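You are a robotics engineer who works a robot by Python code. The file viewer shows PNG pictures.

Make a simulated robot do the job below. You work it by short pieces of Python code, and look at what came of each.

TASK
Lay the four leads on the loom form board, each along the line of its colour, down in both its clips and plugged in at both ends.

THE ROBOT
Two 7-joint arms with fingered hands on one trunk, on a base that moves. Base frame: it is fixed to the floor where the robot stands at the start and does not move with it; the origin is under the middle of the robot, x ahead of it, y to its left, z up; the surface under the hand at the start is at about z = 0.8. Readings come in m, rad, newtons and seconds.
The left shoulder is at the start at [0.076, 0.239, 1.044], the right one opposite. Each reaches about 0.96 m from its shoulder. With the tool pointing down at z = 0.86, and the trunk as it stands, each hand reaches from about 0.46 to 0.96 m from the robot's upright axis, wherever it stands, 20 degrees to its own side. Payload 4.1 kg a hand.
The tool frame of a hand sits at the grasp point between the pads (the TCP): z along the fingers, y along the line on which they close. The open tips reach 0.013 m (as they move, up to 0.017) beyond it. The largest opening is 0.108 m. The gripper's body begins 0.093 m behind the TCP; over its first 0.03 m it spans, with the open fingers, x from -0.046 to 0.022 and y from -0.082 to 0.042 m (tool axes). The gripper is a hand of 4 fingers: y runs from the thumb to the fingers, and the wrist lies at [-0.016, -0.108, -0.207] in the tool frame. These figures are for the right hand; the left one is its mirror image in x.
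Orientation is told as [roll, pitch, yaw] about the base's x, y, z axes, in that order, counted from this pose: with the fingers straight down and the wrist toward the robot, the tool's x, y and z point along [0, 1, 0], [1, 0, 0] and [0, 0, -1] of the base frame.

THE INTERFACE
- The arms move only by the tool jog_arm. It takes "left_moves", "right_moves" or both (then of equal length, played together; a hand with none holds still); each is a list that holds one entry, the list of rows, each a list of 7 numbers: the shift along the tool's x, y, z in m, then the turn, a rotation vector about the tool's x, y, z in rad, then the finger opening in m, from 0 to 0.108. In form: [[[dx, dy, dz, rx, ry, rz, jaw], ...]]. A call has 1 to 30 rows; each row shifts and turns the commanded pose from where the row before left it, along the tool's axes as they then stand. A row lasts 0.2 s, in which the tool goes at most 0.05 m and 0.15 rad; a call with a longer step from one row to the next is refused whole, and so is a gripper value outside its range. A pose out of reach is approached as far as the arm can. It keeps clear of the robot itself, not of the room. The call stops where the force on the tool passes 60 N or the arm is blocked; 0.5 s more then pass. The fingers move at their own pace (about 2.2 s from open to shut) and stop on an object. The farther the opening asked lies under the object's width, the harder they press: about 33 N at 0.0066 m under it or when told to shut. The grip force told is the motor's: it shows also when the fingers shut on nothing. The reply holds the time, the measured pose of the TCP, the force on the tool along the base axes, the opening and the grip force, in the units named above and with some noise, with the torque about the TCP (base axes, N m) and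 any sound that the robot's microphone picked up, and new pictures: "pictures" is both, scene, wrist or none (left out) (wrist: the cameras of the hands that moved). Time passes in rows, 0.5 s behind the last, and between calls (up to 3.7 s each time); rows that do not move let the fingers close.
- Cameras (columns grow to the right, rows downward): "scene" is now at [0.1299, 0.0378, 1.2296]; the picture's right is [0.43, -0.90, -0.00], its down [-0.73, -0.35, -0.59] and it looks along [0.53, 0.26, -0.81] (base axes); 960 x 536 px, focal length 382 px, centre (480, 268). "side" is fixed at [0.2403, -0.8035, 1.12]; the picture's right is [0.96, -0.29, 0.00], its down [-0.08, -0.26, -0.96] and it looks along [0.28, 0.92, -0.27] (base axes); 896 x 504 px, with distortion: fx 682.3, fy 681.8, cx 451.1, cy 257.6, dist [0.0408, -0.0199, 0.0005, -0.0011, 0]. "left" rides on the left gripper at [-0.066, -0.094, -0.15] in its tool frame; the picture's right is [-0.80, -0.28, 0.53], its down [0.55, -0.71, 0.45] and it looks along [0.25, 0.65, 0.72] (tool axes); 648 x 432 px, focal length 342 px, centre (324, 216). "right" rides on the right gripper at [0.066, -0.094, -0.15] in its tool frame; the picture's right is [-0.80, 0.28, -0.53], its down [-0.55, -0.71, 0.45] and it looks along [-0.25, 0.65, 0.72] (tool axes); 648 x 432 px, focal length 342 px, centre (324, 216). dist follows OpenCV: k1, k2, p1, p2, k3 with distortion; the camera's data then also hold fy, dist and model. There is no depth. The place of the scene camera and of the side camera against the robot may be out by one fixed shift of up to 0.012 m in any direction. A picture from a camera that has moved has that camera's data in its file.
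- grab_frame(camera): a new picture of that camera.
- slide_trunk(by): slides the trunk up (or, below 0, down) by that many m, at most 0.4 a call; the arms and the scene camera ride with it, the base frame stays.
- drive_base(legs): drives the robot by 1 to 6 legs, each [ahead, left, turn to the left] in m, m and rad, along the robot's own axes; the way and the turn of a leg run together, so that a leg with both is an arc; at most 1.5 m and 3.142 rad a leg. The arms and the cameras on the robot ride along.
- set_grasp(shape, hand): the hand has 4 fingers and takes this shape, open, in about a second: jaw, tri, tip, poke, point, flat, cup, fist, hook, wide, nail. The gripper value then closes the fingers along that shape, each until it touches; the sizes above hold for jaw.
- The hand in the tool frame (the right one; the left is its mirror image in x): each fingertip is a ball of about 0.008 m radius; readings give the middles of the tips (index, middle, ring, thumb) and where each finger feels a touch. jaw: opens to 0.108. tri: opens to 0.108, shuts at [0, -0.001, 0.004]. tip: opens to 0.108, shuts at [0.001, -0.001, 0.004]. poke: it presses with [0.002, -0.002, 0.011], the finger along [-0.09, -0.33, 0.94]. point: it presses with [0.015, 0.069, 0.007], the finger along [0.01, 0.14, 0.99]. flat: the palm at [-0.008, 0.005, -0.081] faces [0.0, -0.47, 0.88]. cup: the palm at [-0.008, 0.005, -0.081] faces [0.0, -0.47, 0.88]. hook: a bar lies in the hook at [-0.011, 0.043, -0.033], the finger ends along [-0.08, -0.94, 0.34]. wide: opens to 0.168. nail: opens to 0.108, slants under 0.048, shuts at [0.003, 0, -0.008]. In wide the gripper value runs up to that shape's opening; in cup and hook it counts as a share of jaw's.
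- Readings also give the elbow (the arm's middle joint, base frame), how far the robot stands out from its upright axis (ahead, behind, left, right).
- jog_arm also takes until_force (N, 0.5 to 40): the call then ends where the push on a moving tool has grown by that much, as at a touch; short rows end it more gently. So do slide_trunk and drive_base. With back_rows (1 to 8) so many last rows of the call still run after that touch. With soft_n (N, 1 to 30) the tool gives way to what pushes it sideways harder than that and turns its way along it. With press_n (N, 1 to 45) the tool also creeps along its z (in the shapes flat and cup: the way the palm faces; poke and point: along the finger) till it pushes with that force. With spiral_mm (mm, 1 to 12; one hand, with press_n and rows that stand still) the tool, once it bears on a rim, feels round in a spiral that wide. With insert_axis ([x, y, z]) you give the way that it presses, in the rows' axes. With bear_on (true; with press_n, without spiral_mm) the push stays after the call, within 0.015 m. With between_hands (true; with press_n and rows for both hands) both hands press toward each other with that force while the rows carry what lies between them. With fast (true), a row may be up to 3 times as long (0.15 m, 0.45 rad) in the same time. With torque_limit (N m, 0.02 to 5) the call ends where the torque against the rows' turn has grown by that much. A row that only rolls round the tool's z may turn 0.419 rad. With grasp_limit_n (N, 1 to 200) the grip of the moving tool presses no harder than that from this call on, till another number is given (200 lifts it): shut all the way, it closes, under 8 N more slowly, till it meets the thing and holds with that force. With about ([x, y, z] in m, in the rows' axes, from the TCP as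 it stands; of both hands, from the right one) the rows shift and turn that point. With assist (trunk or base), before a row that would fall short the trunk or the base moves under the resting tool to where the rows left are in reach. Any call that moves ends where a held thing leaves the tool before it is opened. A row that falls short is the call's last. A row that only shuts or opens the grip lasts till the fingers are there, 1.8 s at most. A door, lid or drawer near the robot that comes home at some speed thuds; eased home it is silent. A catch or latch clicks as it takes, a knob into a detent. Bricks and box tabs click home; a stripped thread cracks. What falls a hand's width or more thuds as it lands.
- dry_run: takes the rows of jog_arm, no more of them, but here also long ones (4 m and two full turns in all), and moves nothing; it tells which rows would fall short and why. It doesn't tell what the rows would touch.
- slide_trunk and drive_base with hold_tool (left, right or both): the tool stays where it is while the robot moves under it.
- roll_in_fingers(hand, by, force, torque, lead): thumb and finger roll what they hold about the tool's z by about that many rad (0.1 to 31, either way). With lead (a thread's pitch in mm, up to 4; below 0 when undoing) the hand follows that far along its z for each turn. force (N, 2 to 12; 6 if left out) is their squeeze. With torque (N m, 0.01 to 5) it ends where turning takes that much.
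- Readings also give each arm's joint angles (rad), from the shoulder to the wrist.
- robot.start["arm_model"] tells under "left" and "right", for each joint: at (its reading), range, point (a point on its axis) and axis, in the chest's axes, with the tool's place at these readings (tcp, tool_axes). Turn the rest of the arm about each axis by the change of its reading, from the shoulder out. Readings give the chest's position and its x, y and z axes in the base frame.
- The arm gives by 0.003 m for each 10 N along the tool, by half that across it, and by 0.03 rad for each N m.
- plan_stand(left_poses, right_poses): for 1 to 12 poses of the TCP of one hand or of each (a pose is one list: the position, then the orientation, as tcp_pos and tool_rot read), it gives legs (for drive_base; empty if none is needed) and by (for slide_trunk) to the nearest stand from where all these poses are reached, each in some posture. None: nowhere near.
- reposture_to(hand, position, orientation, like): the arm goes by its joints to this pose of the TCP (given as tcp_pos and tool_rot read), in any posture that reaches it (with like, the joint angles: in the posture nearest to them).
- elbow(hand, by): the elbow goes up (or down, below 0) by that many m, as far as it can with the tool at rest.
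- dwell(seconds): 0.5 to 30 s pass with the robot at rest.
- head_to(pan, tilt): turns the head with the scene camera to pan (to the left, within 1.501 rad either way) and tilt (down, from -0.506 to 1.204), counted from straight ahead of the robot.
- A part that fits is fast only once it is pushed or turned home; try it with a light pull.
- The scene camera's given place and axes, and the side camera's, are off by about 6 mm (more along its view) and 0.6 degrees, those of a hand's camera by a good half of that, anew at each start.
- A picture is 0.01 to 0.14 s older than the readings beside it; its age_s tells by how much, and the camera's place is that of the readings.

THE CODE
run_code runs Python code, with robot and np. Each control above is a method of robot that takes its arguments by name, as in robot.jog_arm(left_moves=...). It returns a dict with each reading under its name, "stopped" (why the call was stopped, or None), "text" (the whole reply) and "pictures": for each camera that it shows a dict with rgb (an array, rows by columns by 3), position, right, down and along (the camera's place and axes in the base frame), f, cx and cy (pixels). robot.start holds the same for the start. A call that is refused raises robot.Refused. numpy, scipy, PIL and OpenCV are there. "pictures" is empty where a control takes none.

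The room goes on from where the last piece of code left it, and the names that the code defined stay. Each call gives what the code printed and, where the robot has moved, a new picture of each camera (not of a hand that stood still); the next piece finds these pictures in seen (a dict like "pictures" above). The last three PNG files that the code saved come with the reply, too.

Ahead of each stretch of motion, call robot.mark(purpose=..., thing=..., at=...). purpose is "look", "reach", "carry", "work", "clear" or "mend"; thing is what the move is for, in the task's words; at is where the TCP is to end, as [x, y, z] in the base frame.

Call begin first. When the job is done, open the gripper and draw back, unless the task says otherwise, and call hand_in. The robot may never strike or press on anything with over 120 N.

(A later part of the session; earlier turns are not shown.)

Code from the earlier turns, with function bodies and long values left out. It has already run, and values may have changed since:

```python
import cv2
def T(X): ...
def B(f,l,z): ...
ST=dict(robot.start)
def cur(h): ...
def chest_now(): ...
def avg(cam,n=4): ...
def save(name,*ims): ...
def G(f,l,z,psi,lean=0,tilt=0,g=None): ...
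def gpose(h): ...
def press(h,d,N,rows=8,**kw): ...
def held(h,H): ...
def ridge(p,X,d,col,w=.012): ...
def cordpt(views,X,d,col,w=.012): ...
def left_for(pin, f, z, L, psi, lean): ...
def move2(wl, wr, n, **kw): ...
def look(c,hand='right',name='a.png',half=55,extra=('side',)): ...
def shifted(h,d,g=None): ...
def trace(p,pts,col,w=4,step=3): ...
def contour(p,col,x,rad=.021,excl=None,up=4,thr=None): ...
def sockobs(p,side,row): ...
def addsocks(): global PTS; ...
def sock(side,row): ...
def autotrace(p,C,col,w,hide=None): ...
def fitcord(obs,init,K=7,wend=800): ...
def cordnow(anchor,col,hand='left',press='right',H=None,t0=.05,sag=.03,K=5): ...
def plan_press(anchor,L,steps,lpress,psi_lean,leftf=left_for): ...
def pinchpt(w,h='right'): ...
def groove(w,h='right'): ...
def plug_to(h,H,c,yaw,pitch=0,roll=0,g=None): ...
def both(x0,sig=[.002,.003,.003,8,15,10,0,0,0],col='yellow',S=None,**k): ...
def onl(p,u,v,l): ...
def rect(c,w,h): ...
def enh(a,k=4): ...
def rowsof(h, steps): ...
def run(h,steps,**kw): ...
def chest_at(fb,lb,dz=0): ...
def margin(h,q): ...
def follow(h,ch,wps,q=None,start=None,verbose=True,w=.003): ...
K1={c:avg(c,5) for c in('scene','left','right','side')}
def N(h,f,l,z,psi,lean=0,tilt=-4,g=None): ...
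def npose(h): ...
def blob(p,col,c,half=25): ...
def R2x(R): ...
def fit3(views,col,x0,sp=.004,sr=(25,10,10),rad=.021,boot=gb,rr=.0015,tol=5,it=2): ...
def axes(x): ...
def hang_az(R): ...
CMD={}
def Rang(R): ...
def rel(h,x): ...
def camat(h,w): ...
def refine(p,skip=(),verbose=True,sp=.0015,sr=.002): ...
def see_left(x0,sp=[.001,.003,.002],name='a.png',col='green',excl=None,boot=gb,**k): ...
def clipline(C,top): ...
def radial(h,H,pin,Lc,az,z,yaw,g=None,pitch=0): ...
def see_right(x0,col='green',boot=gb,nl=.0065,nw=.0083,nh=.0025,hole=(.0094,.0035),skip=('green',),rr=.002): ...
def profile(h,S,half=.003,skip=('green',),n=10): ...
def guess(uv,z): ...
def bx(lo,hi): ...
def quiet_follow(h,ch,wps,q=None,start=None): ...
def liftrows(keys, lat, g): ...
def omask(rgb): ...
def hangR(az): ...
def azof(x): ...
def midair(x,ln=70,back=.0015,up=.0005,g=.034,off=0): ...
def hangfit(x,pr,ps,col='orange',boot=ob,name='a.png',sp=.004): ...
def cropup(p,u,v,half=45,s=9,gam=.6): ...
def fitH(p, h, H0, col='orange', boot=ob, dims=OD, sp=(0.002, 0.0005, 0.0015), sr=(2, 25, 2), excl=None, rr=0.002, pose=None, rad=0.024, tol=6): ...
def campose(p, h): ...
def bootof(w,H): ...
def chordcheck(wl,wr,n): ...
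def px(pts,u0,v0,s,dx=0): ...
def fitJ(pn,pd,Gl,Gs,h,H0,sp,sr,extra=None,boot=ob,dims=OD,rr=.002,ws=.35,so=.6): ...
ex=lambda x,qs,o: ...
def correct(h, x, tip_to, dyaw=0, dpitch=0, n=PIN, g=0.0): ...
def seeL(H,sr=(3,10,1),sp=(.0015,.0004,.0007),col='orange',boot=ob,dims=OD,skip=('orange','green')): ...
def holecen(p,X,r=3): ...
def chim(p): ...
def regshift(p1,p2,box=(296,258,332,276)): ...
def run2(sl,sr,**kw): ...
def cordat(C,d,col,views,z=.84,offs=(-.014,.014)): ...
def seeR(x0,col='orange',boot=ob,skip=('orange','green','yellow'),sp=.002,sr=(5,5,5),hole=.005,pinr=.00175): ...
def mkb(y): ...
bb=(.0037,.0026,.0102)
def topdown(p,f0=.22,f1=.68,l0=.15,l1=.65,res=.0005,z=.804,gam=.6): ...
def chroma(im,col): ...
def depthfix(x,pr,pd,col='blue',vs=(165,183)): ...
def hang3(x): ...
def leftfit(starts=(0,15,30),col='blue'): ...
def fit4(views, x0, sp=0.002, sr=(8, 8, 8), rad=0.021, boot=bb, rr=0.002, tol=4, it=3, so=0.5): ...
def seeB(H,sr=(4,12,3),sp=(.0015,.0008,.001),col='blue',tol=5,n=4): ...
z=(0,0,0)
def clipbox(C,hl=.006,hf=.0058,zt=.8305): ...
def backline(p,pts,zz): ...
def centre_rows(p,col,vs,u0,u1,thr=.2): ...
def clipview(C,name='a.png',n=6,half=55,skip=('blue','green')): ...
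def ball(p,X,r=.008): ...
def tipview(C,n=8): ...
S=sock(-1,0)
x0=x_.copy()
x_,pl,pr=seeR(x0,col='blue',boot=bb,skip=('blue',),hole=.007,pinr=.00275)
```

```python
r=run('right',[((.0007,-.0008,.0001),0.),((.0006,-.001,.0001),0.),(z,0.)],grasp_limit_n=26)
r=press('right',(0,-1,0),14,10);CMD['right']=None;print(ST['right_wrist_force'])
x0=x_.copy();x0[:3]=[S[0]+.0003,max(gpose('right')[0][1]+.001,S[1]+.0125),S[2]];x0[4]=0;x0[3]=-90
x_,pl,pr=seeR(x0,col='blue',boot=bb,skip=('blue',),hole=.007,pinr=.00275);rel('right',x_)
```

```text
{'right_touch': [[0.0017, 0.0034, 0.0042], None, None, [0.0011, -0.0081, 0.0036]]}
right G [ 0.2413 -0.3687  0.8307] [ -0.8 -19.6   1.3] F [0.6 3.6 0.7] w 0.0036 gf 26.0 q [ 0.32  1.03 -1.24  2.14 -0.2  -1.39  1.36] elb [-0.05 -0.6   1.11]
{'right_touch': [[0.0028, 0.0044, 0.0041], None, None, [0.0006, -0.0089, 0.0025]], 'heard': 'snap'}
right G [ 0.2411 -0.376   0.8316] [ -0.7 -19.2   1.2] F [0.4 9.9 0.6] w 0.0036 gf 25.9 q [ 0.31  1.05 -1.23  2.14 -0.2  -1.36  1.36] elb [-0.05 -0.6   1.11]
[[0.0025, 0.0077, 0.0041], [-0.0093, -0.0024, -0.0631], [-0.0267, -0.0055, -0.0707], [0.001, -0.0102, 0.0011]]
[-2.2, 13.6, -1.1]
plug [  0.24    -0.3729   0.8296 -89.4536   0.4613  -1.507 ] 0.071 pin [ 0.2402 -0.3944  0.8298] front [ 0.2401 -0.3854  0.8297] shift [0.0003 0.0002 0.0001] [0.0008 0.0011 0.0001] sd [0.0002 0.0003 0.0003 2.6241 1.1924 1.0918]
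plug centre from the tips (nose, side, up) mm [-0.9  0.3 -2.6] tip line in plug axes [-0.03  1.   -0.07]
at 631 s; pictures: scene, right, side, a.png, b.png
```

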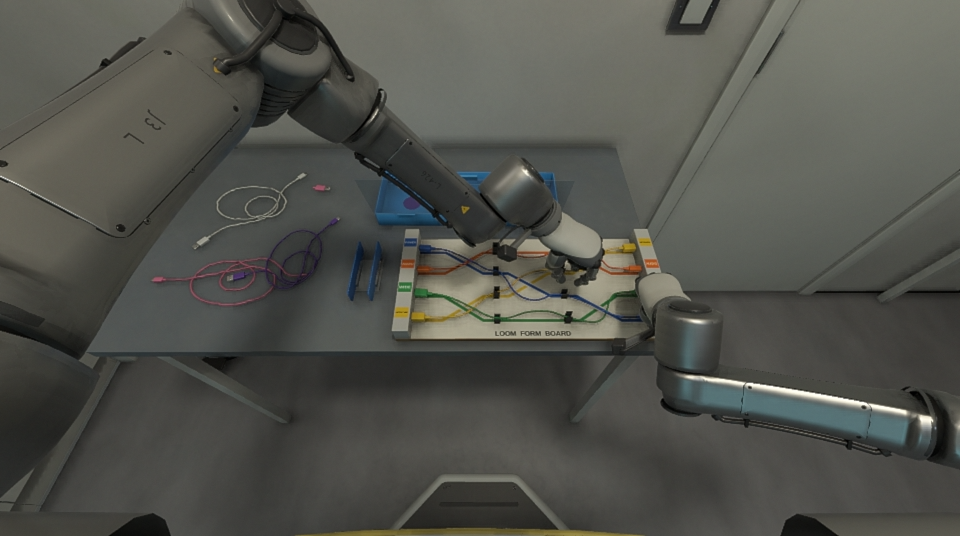

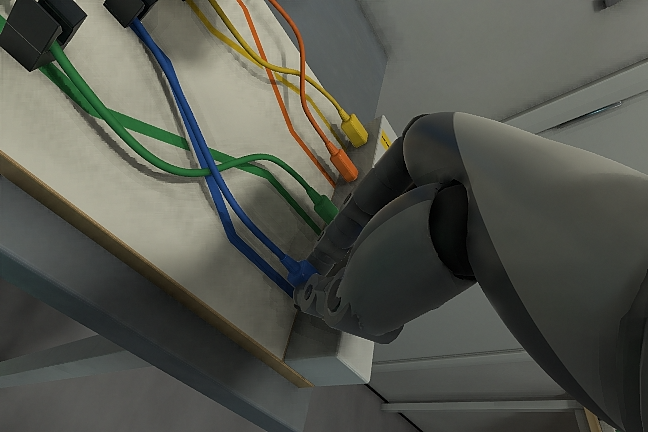

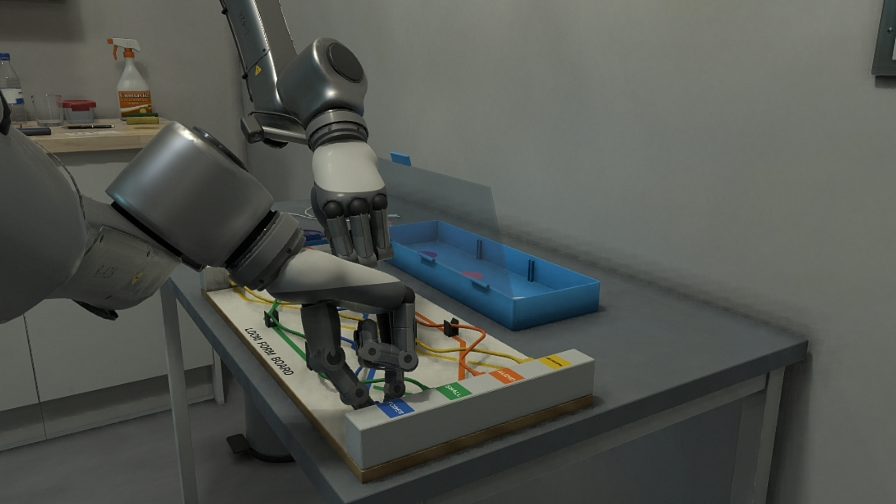

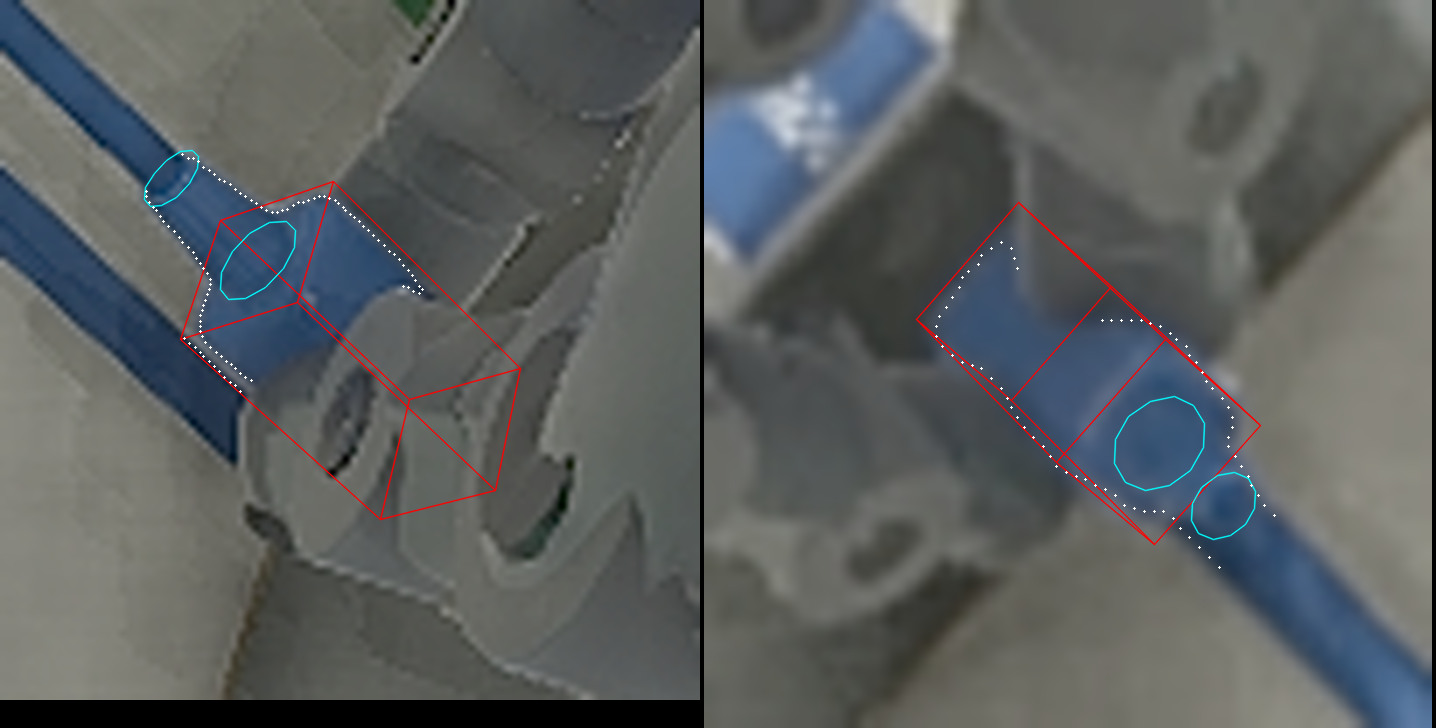

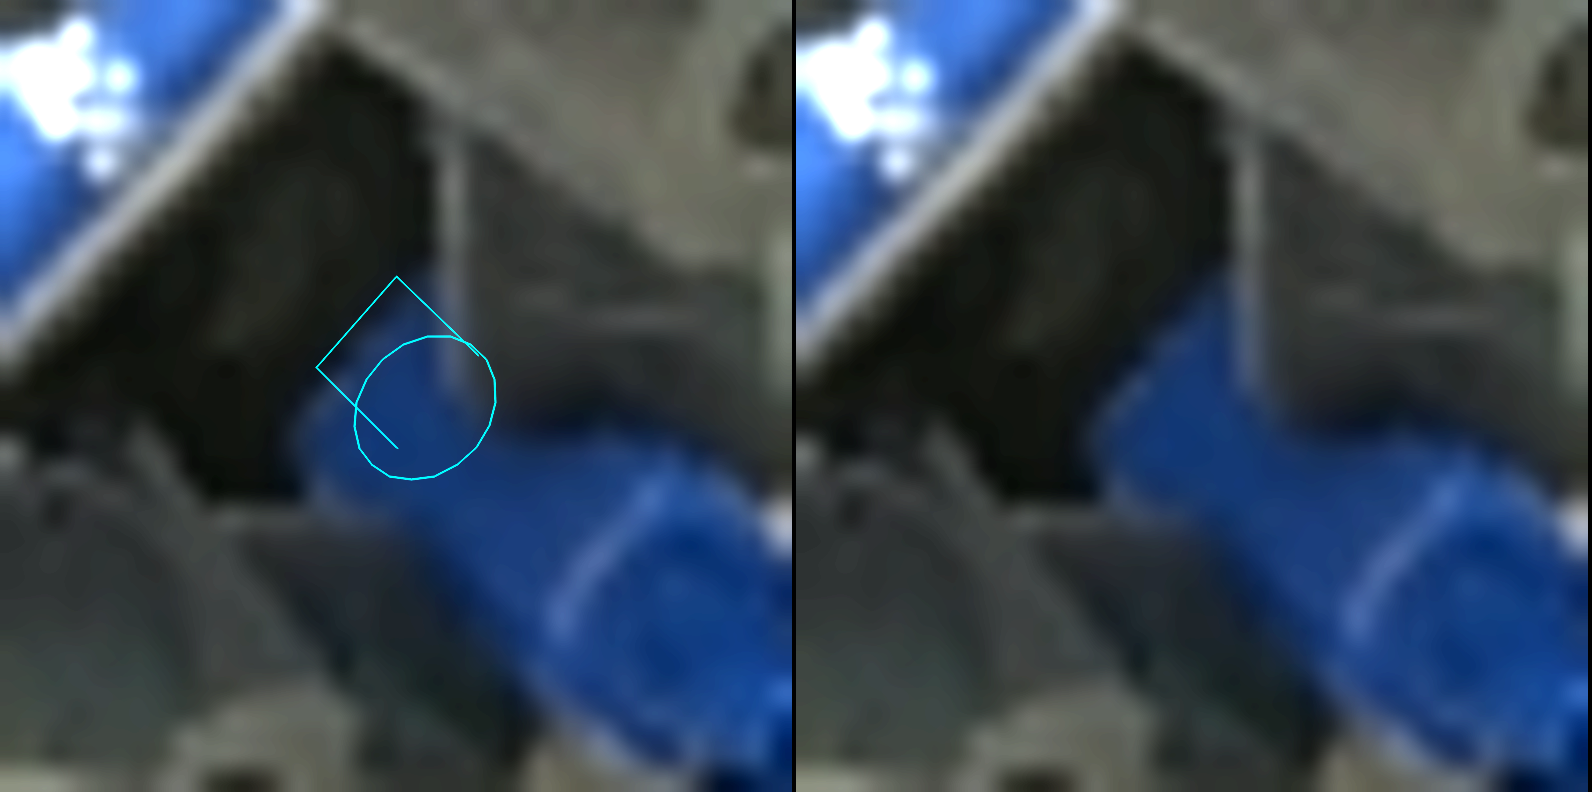

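```python
robot.mark(purpose='work',thing='blue lead (light pull on the right plug)',at=[float(v) for v in cur('right')[0]+B(0,.002,0)])
r=run('right',[((0,.0022,0),0.)]*3+[(z,0.)]*3)
Fl=T(r['right_mean force'])[1]
if Fl>-1.8:
    r=run('right',[((0,min(.003,(Fl+2.7)/2200),0),0.)]+[(z,0.)]*3)
x_,pl,pr=seeR(x_,col='blue',boot=bb,skip=('blue',),hole=.007,pinr=.00275)
```

```text
{'right_touch': [[0.002, 0.0032, 0.0034], None, None, [0.0017, -0.0085, 0.0029]]}
right G [ 0.2413 -0.3753  0.8304] [ -1.1 -19.7   1.4] F [0.7 1.7 0.3] w 0.0034 gf 26.4 q [ 0.31  1.04 -1.23  2.14 -0.2  -1.38  1.36] elb [-0.05 -0.6   1.11]
{'right_touch': [[0.0023, 0.0038, 0.0039], None, None, [0.0007, -0.0081, 0.0021]]}
right G [ 0.2411 -0.3749  0.8304] [ -1.1 -19.8   1.5] F [ 2.5 -3.2  0.4] w 0.0035 gf 26.5 q [ 0.31  1.04 -1.23  2.14 -0.21 -1.39  1.35] elb [-0.05 -0.6   1.11]
plug [  0.2398  -0.3726   0.8299 -89.1371  -0.2013  -1.7336] 0.067 pin [ 0.2401 -0.3941  0.8298] front [ 0.24   -0.3851  0.8298] shift [ 0.0001 -0.0004 -0.0006] [ 0.0003  0.0008 -0.0005] sd [0.0002 0.0003 0.0003 2.6037 1.1508 1.1192]
at 634 s; pictures: scene, side, a.png, b.png
```

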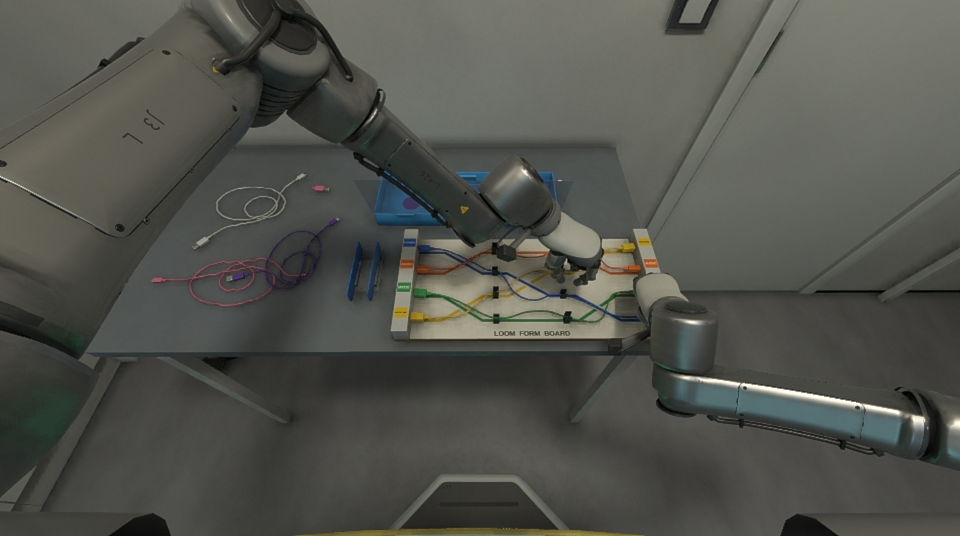

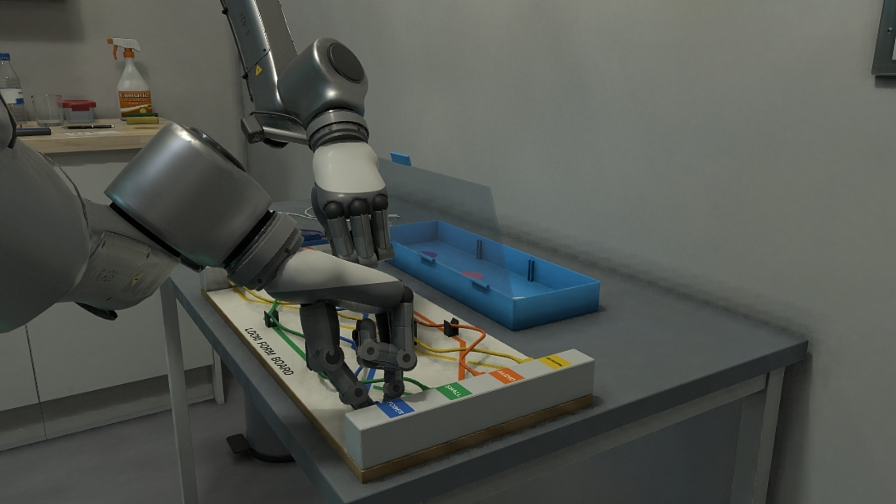

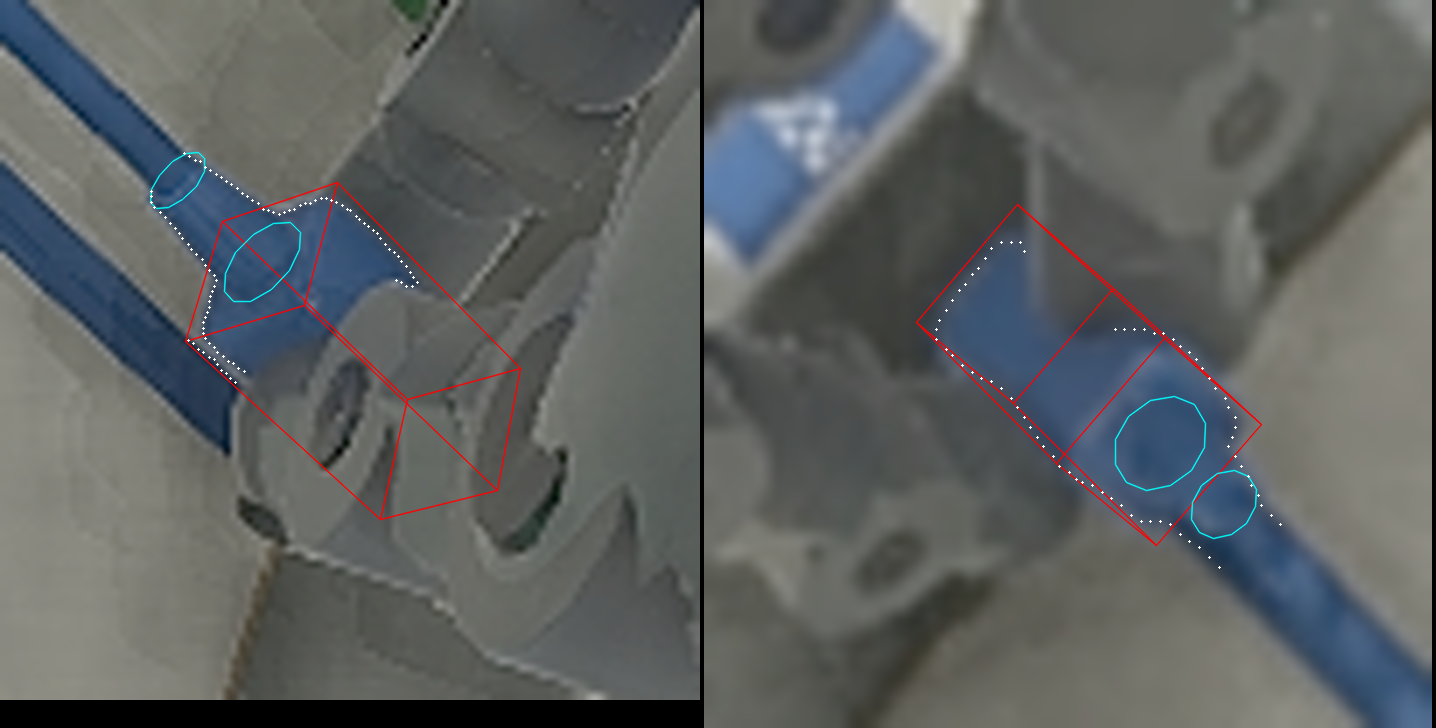

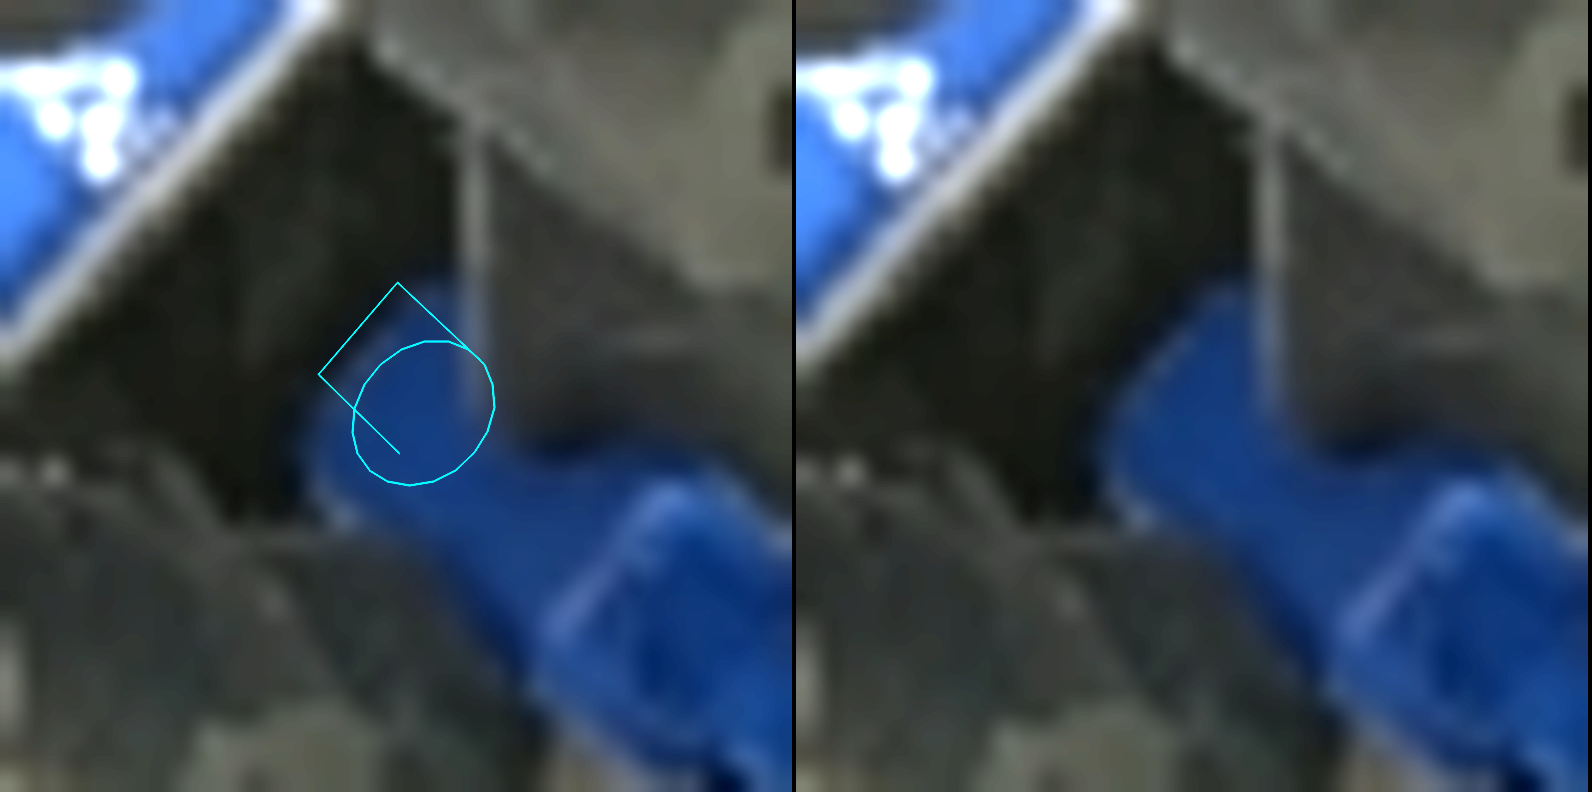

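```python
robot.mark(purpose='clear',thing='blue lead (right plug)',at=[float(v) for v in cur('right')[0]+B(-.003,.004,.06)])
r=run('right',[((0,-.0012,0),.018),(z,.018),(z,.018),((0,.001,.004),.02),((0,.002,.012),.022),((-.001,.002,.02),.026),((-.002,0,.024),.032)],grasp_limit_n=200)
pl=avg('left',6);pr=avg('right',6);ps=avg('scene',8)
save('a.png',cv2.resize(pl['rgb'],None,fx=2.5,fy=2.5,interpolation=cv2.INTER_CUBIC));save('b.png',topdown(ps,f0=.19,f1=.46,l0=-.44,l1=.14,res=.0003,z=.82))
```

```text
right G [ 0.2393 -0.3672  0.8899] [ -1.  -19.6   1.4] F [-0.3  0.7 -0.2] w 0.032 gf 0.0 q [ 0.35  1.09 -1.19  2.31 -0.12 -1.5   1.31] elb [-0.04 -0.61  1.13]
at 636 s; pictures: scene, right, side, a.png, b.png
```

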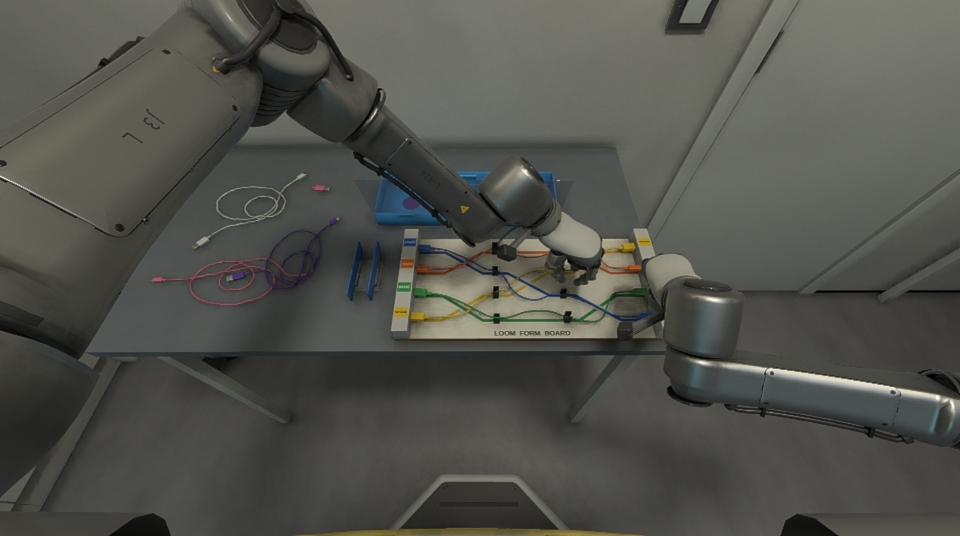

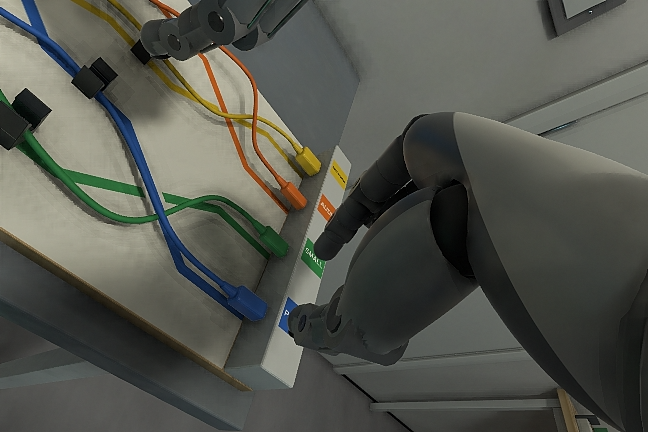

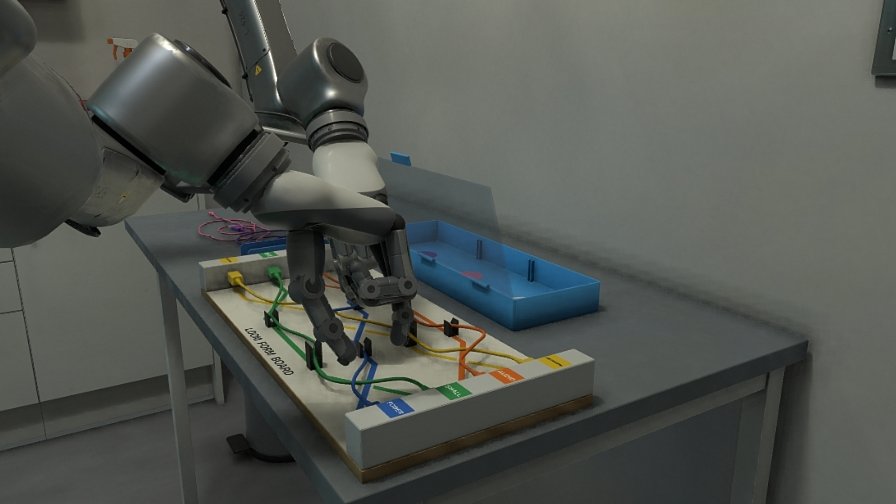

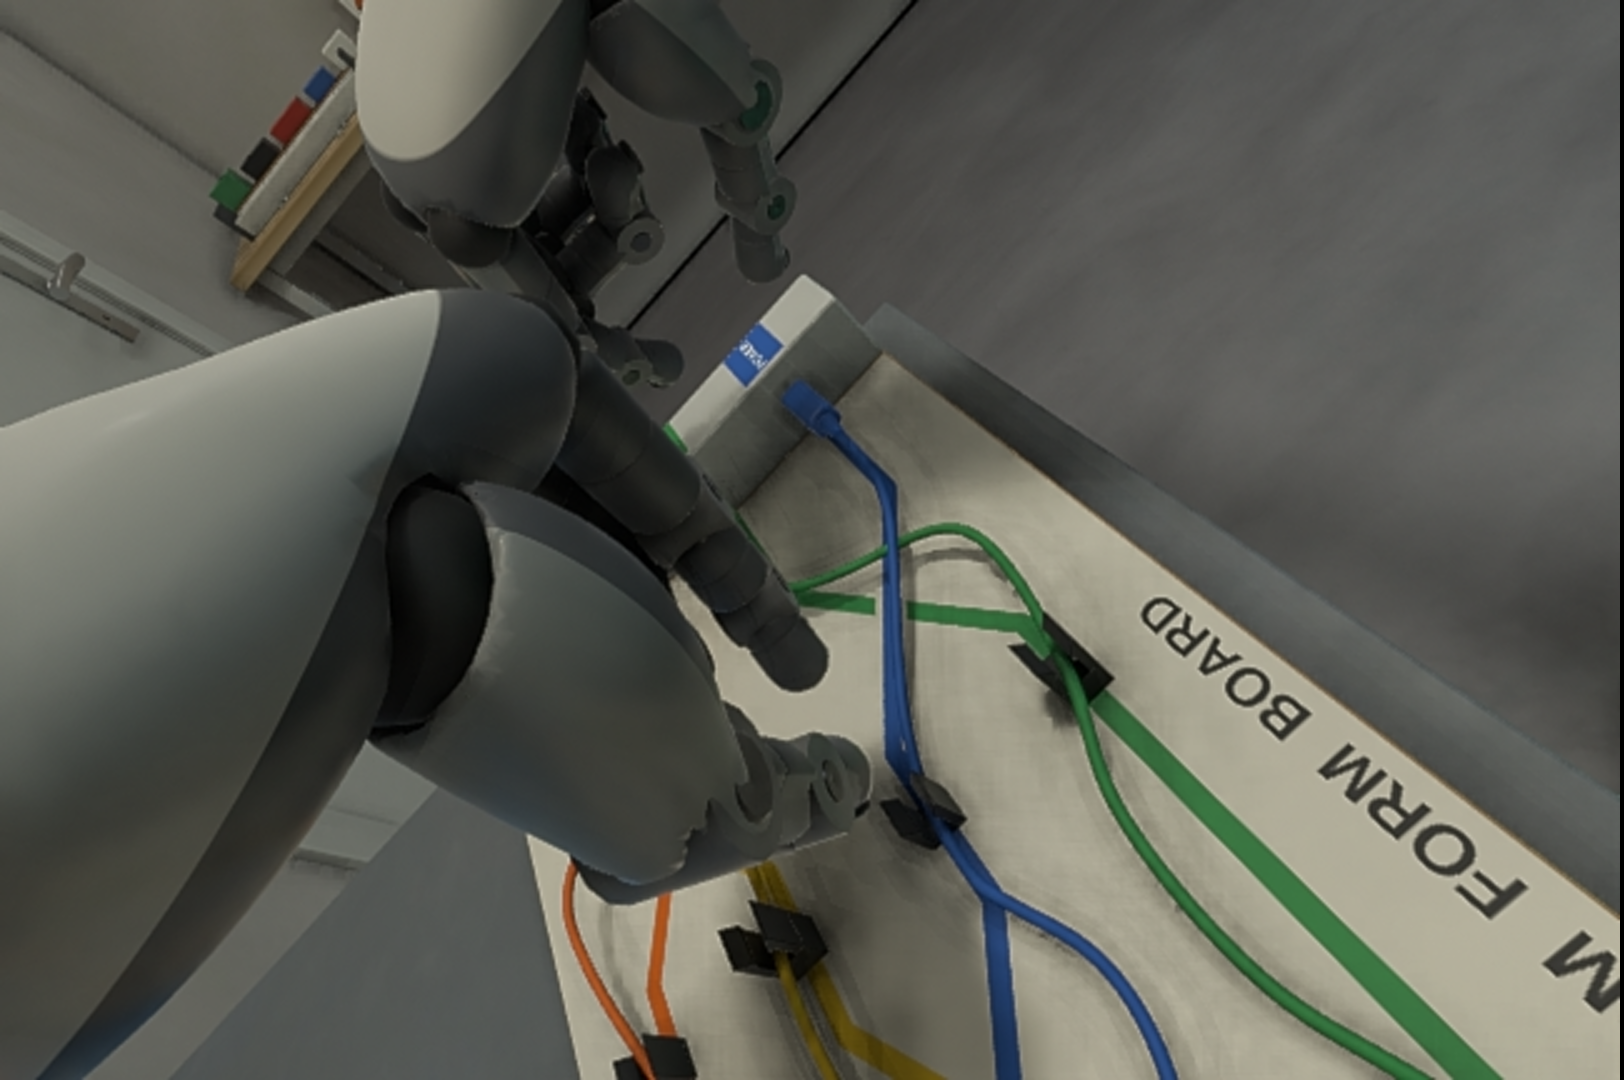

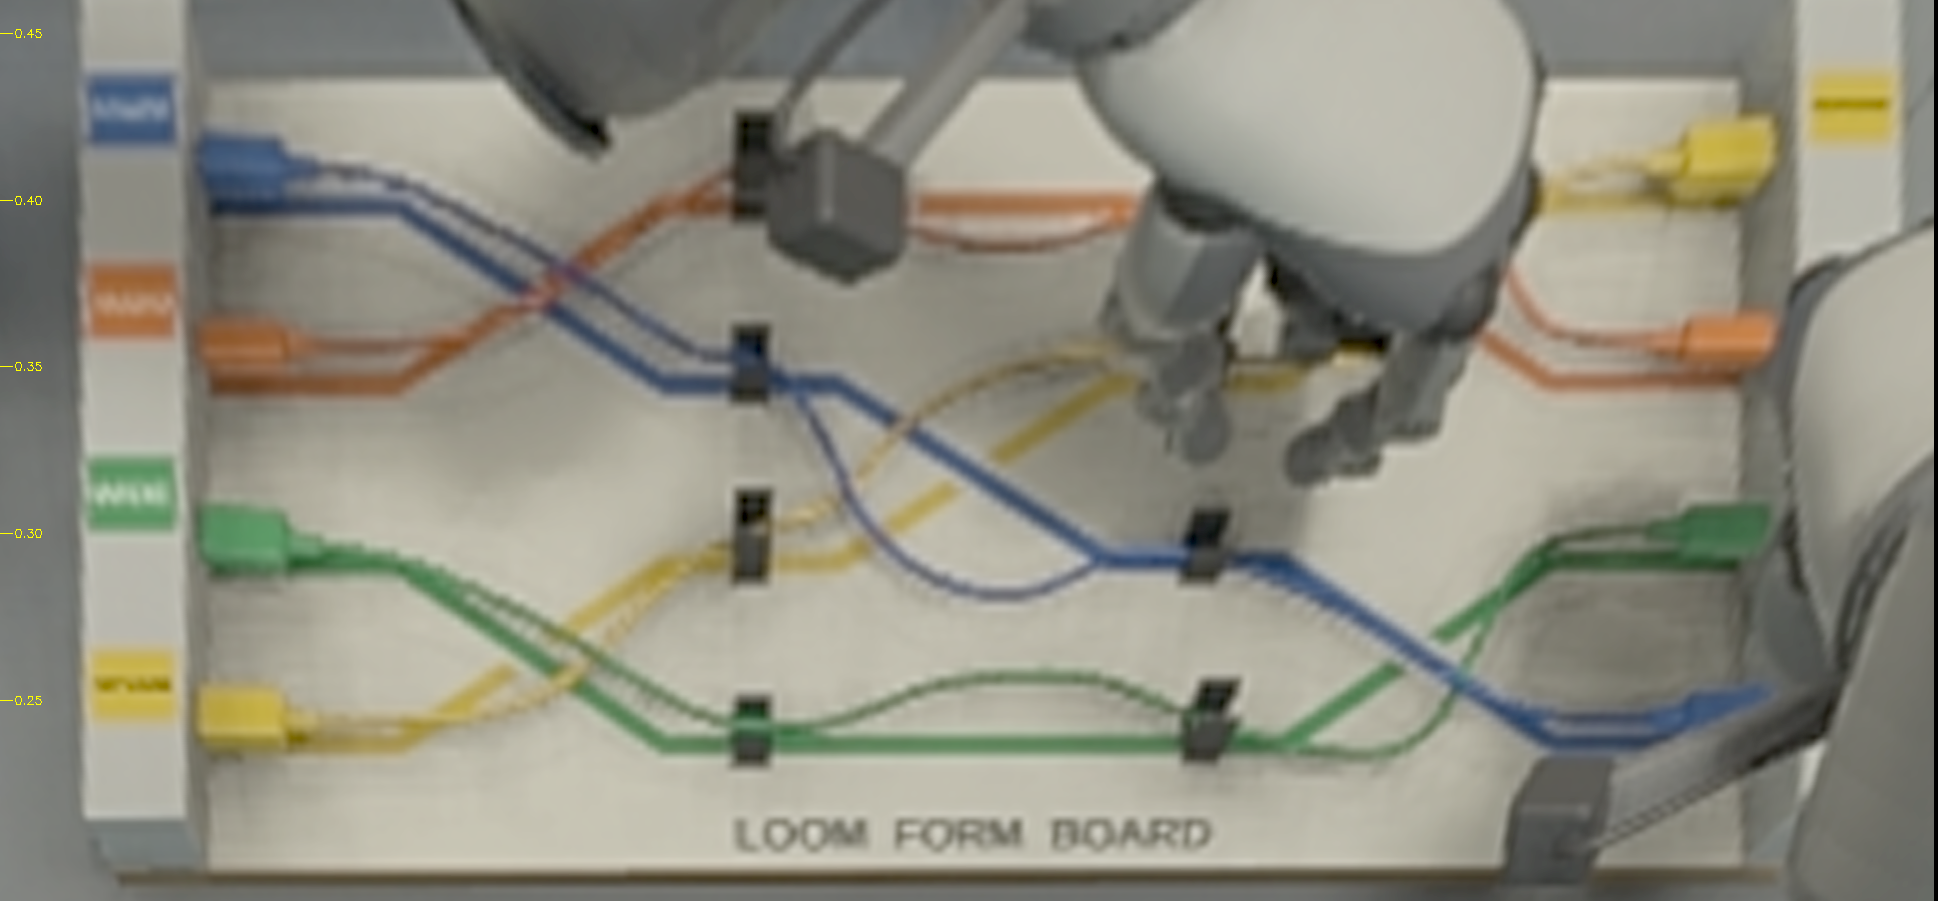

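```python
ps=avg('scene',16)
A=topdown(K1['scene'],f0=.24,f1=.66,l0=.2,l1=.65,res=.0005);Bn=topdown(ps,f0=.24,f1=.66,l0=.2,l1=.65,res=.0005)
save('a.png',enh(A,1.8),enh(Bn,1.8));print(K1.keys(),T(K1['scene']['position']),T(ps['position']))
```

```text
dict_keys(['scene', 'left', 'right', 'side']) [ 0.134  -0.0303  1.4924] [-0.0941 -0.0527  1.4953]
at 636 s; pictures: a.png
```

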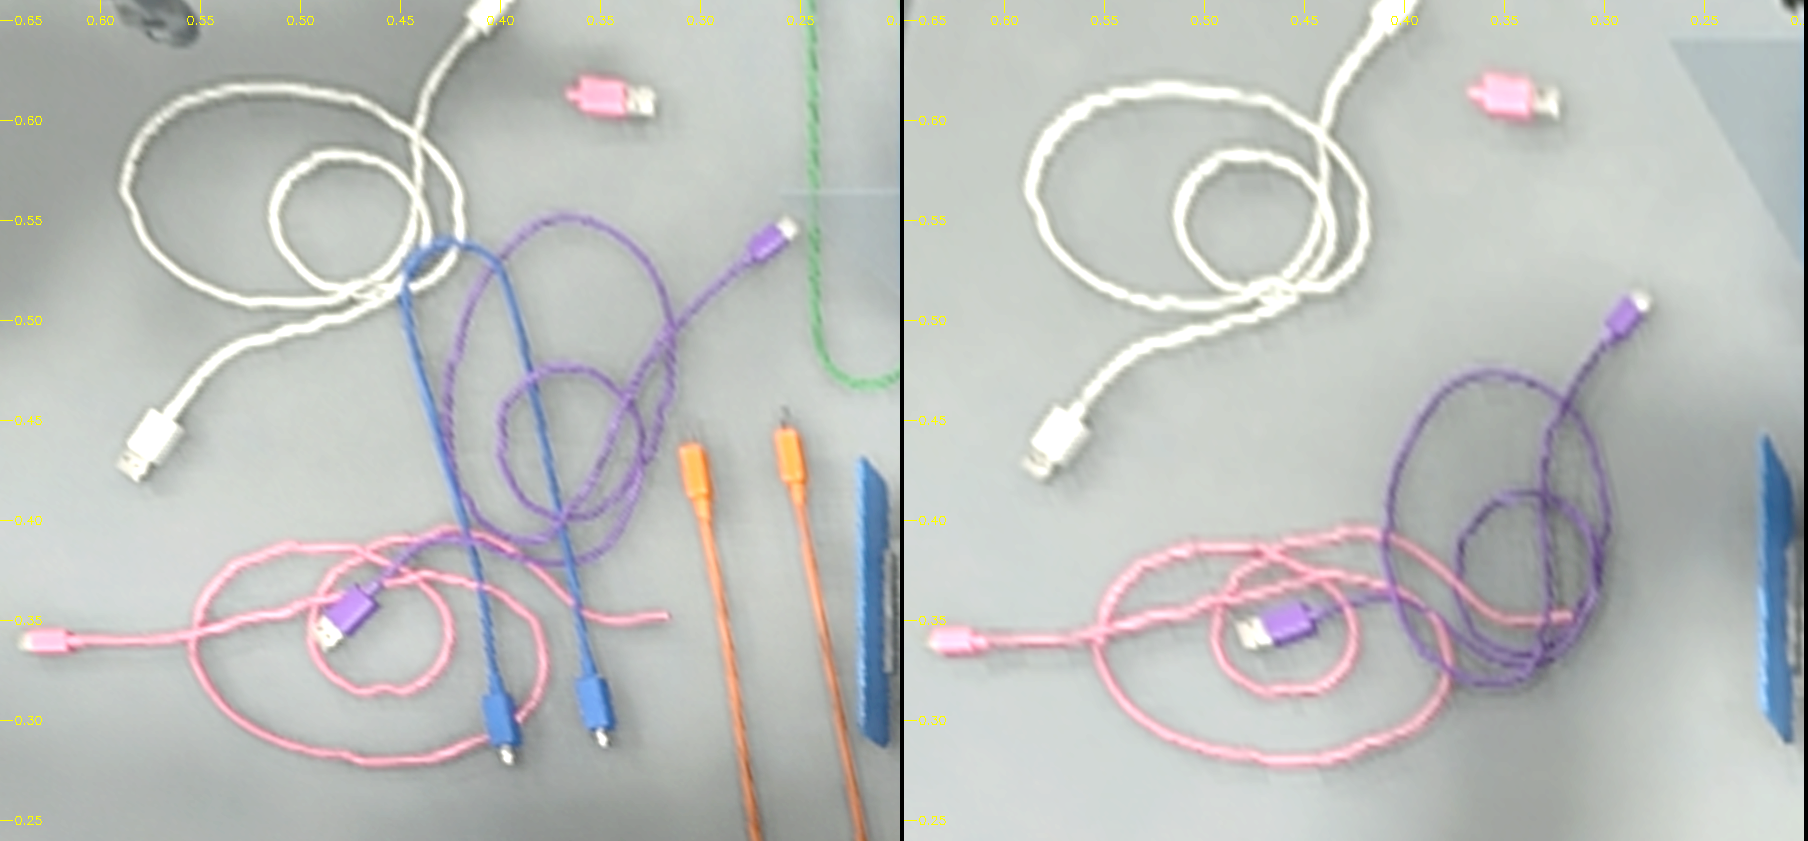

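```python
wl=[G(.295,-.17,.895,-100,4,-1,.025),G(.325,-.105,.895,-94,4,-1,.04)]
wr=[G(.27,-.39,.94,-1,-20,1,.05),G(.35,-.46,.99,0,-20,0,.075)]
ch=chest_now();ql=follow('left',ch,wl+[G(.33,.13,.93,-45,0,0),G(.41,.32,.885,5,0,0),G(.435,.35,.83,14,0,0),G(.435,.35,.809,14,0,0),G(.506,.367,.809,-2,0,0)]);follow('right',ch,wr)
robot.mark(purpose='mend',thing='purple spare cable (dragged by the blue lead; put it back)',at=[float(v) for v in G(.435,.35,.83,14,0,0)[0]])
r=move2(wl,wr,[4,5])
pl=avg('left',8);pd=avg('side',16)
save('a.png',cv2.resize((255*(pl['rgb'][100:,200:]/255.)**.6).astype(np.uint8),None,fx=4,fy=4,interpolation=cv2.INTER_CUBIC))
save('b.png',cv2.resize((255*(pd['rgb'][250:400,210:530]/255.)**.6).astype(np.uint8),None,fx=6,fy=6,interpolation=cv2.INTER_CUBIC))
```

```text
[ 0.295 -0.17   0.899] err 0.0000 marg 0.38 q [ 1.59  0.4  -2.19  1.63  0.44  0.1   0.91] elb [0.25 0.19 1.33] {}
[ 0.325 -0.105  0.899] err 0.0000 marg 0.38 q [ 1.55  0.54 -2.19  1.67  0.42  0.09  0.9 ] elb [0.24 0.25 1.33] {}
[0.33  0.13  0.934] err 0.0000 marg 0.44 q [ 1.18  1.19 -1.84  2.07  0.25 -0.4   1.23] elb [0.1  0.48 1.3 ] {}
[0.41  0.32  0.889] err 0.0000 marg 0.47 q [ 0.92  1.24 -1.61  1.81  0.24 -0.71  1.71] elb [0.06 0.51 1.26] {}
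[0.435 0.35  0.834] err 0.0000 marg 0.80 q [ 0.85  1.12 -1.58  1.6   0.23 -0.71  1.8 ] elb [0.07 0.49 1.22] {}
[0.435 0.35  0.813] err 0.0000 marg 0.97 q [ 0.82  1.09 -1.58  1.54  0.19 -0.69  1.81] elb [0.07 0.48 1.2 ] {}
[0.506 0.367 0.813] err 0.0000 marg 0.84 q [ 0.96  0.99 -1.73  1.19  0.33 -0.24  1.58] elb [0.11 0.45 1.21] {}
[ 0.27  -0.389  0.944] err 0.0000 marg 0.17 q [ 0.44  1.17 -1.11  2.35  0.06 -1.49  1.25] elb [-0.02 -0.63  1.17] {}
[ 0.35  -0.459  0.994] err 0.0000 marg 0.21 q [ 0.57  1.31 -1.    2.19  0.34 -1.26  1.1 ] elb [-0.01 -0.64  1.23] {}
left G [ 0.3254 -0.1065  0.892 ] [-93.9   3.8  -0.8] F [ 0.4 -1.1 -0.8] w 0.0399 gf 0.0 q [ 1.54  0.54 -2.18  1.68  0.42  0.08  0.9 ] elb [0.24 0.25 1.32]
right G [ 0.3503 -0.4661  0.9919] [ -0.5 -20.2   0.3] F [0.1 0.4 0.8] w 0.0769 gf 0.0 q [ 0.55  1.33 -0.98  2.19  0.34 -1.26  1.11] elb [-0.02 -0.64  1.24]
at 638 s; pictures: scene, right, left, side, a.png, b.png
```

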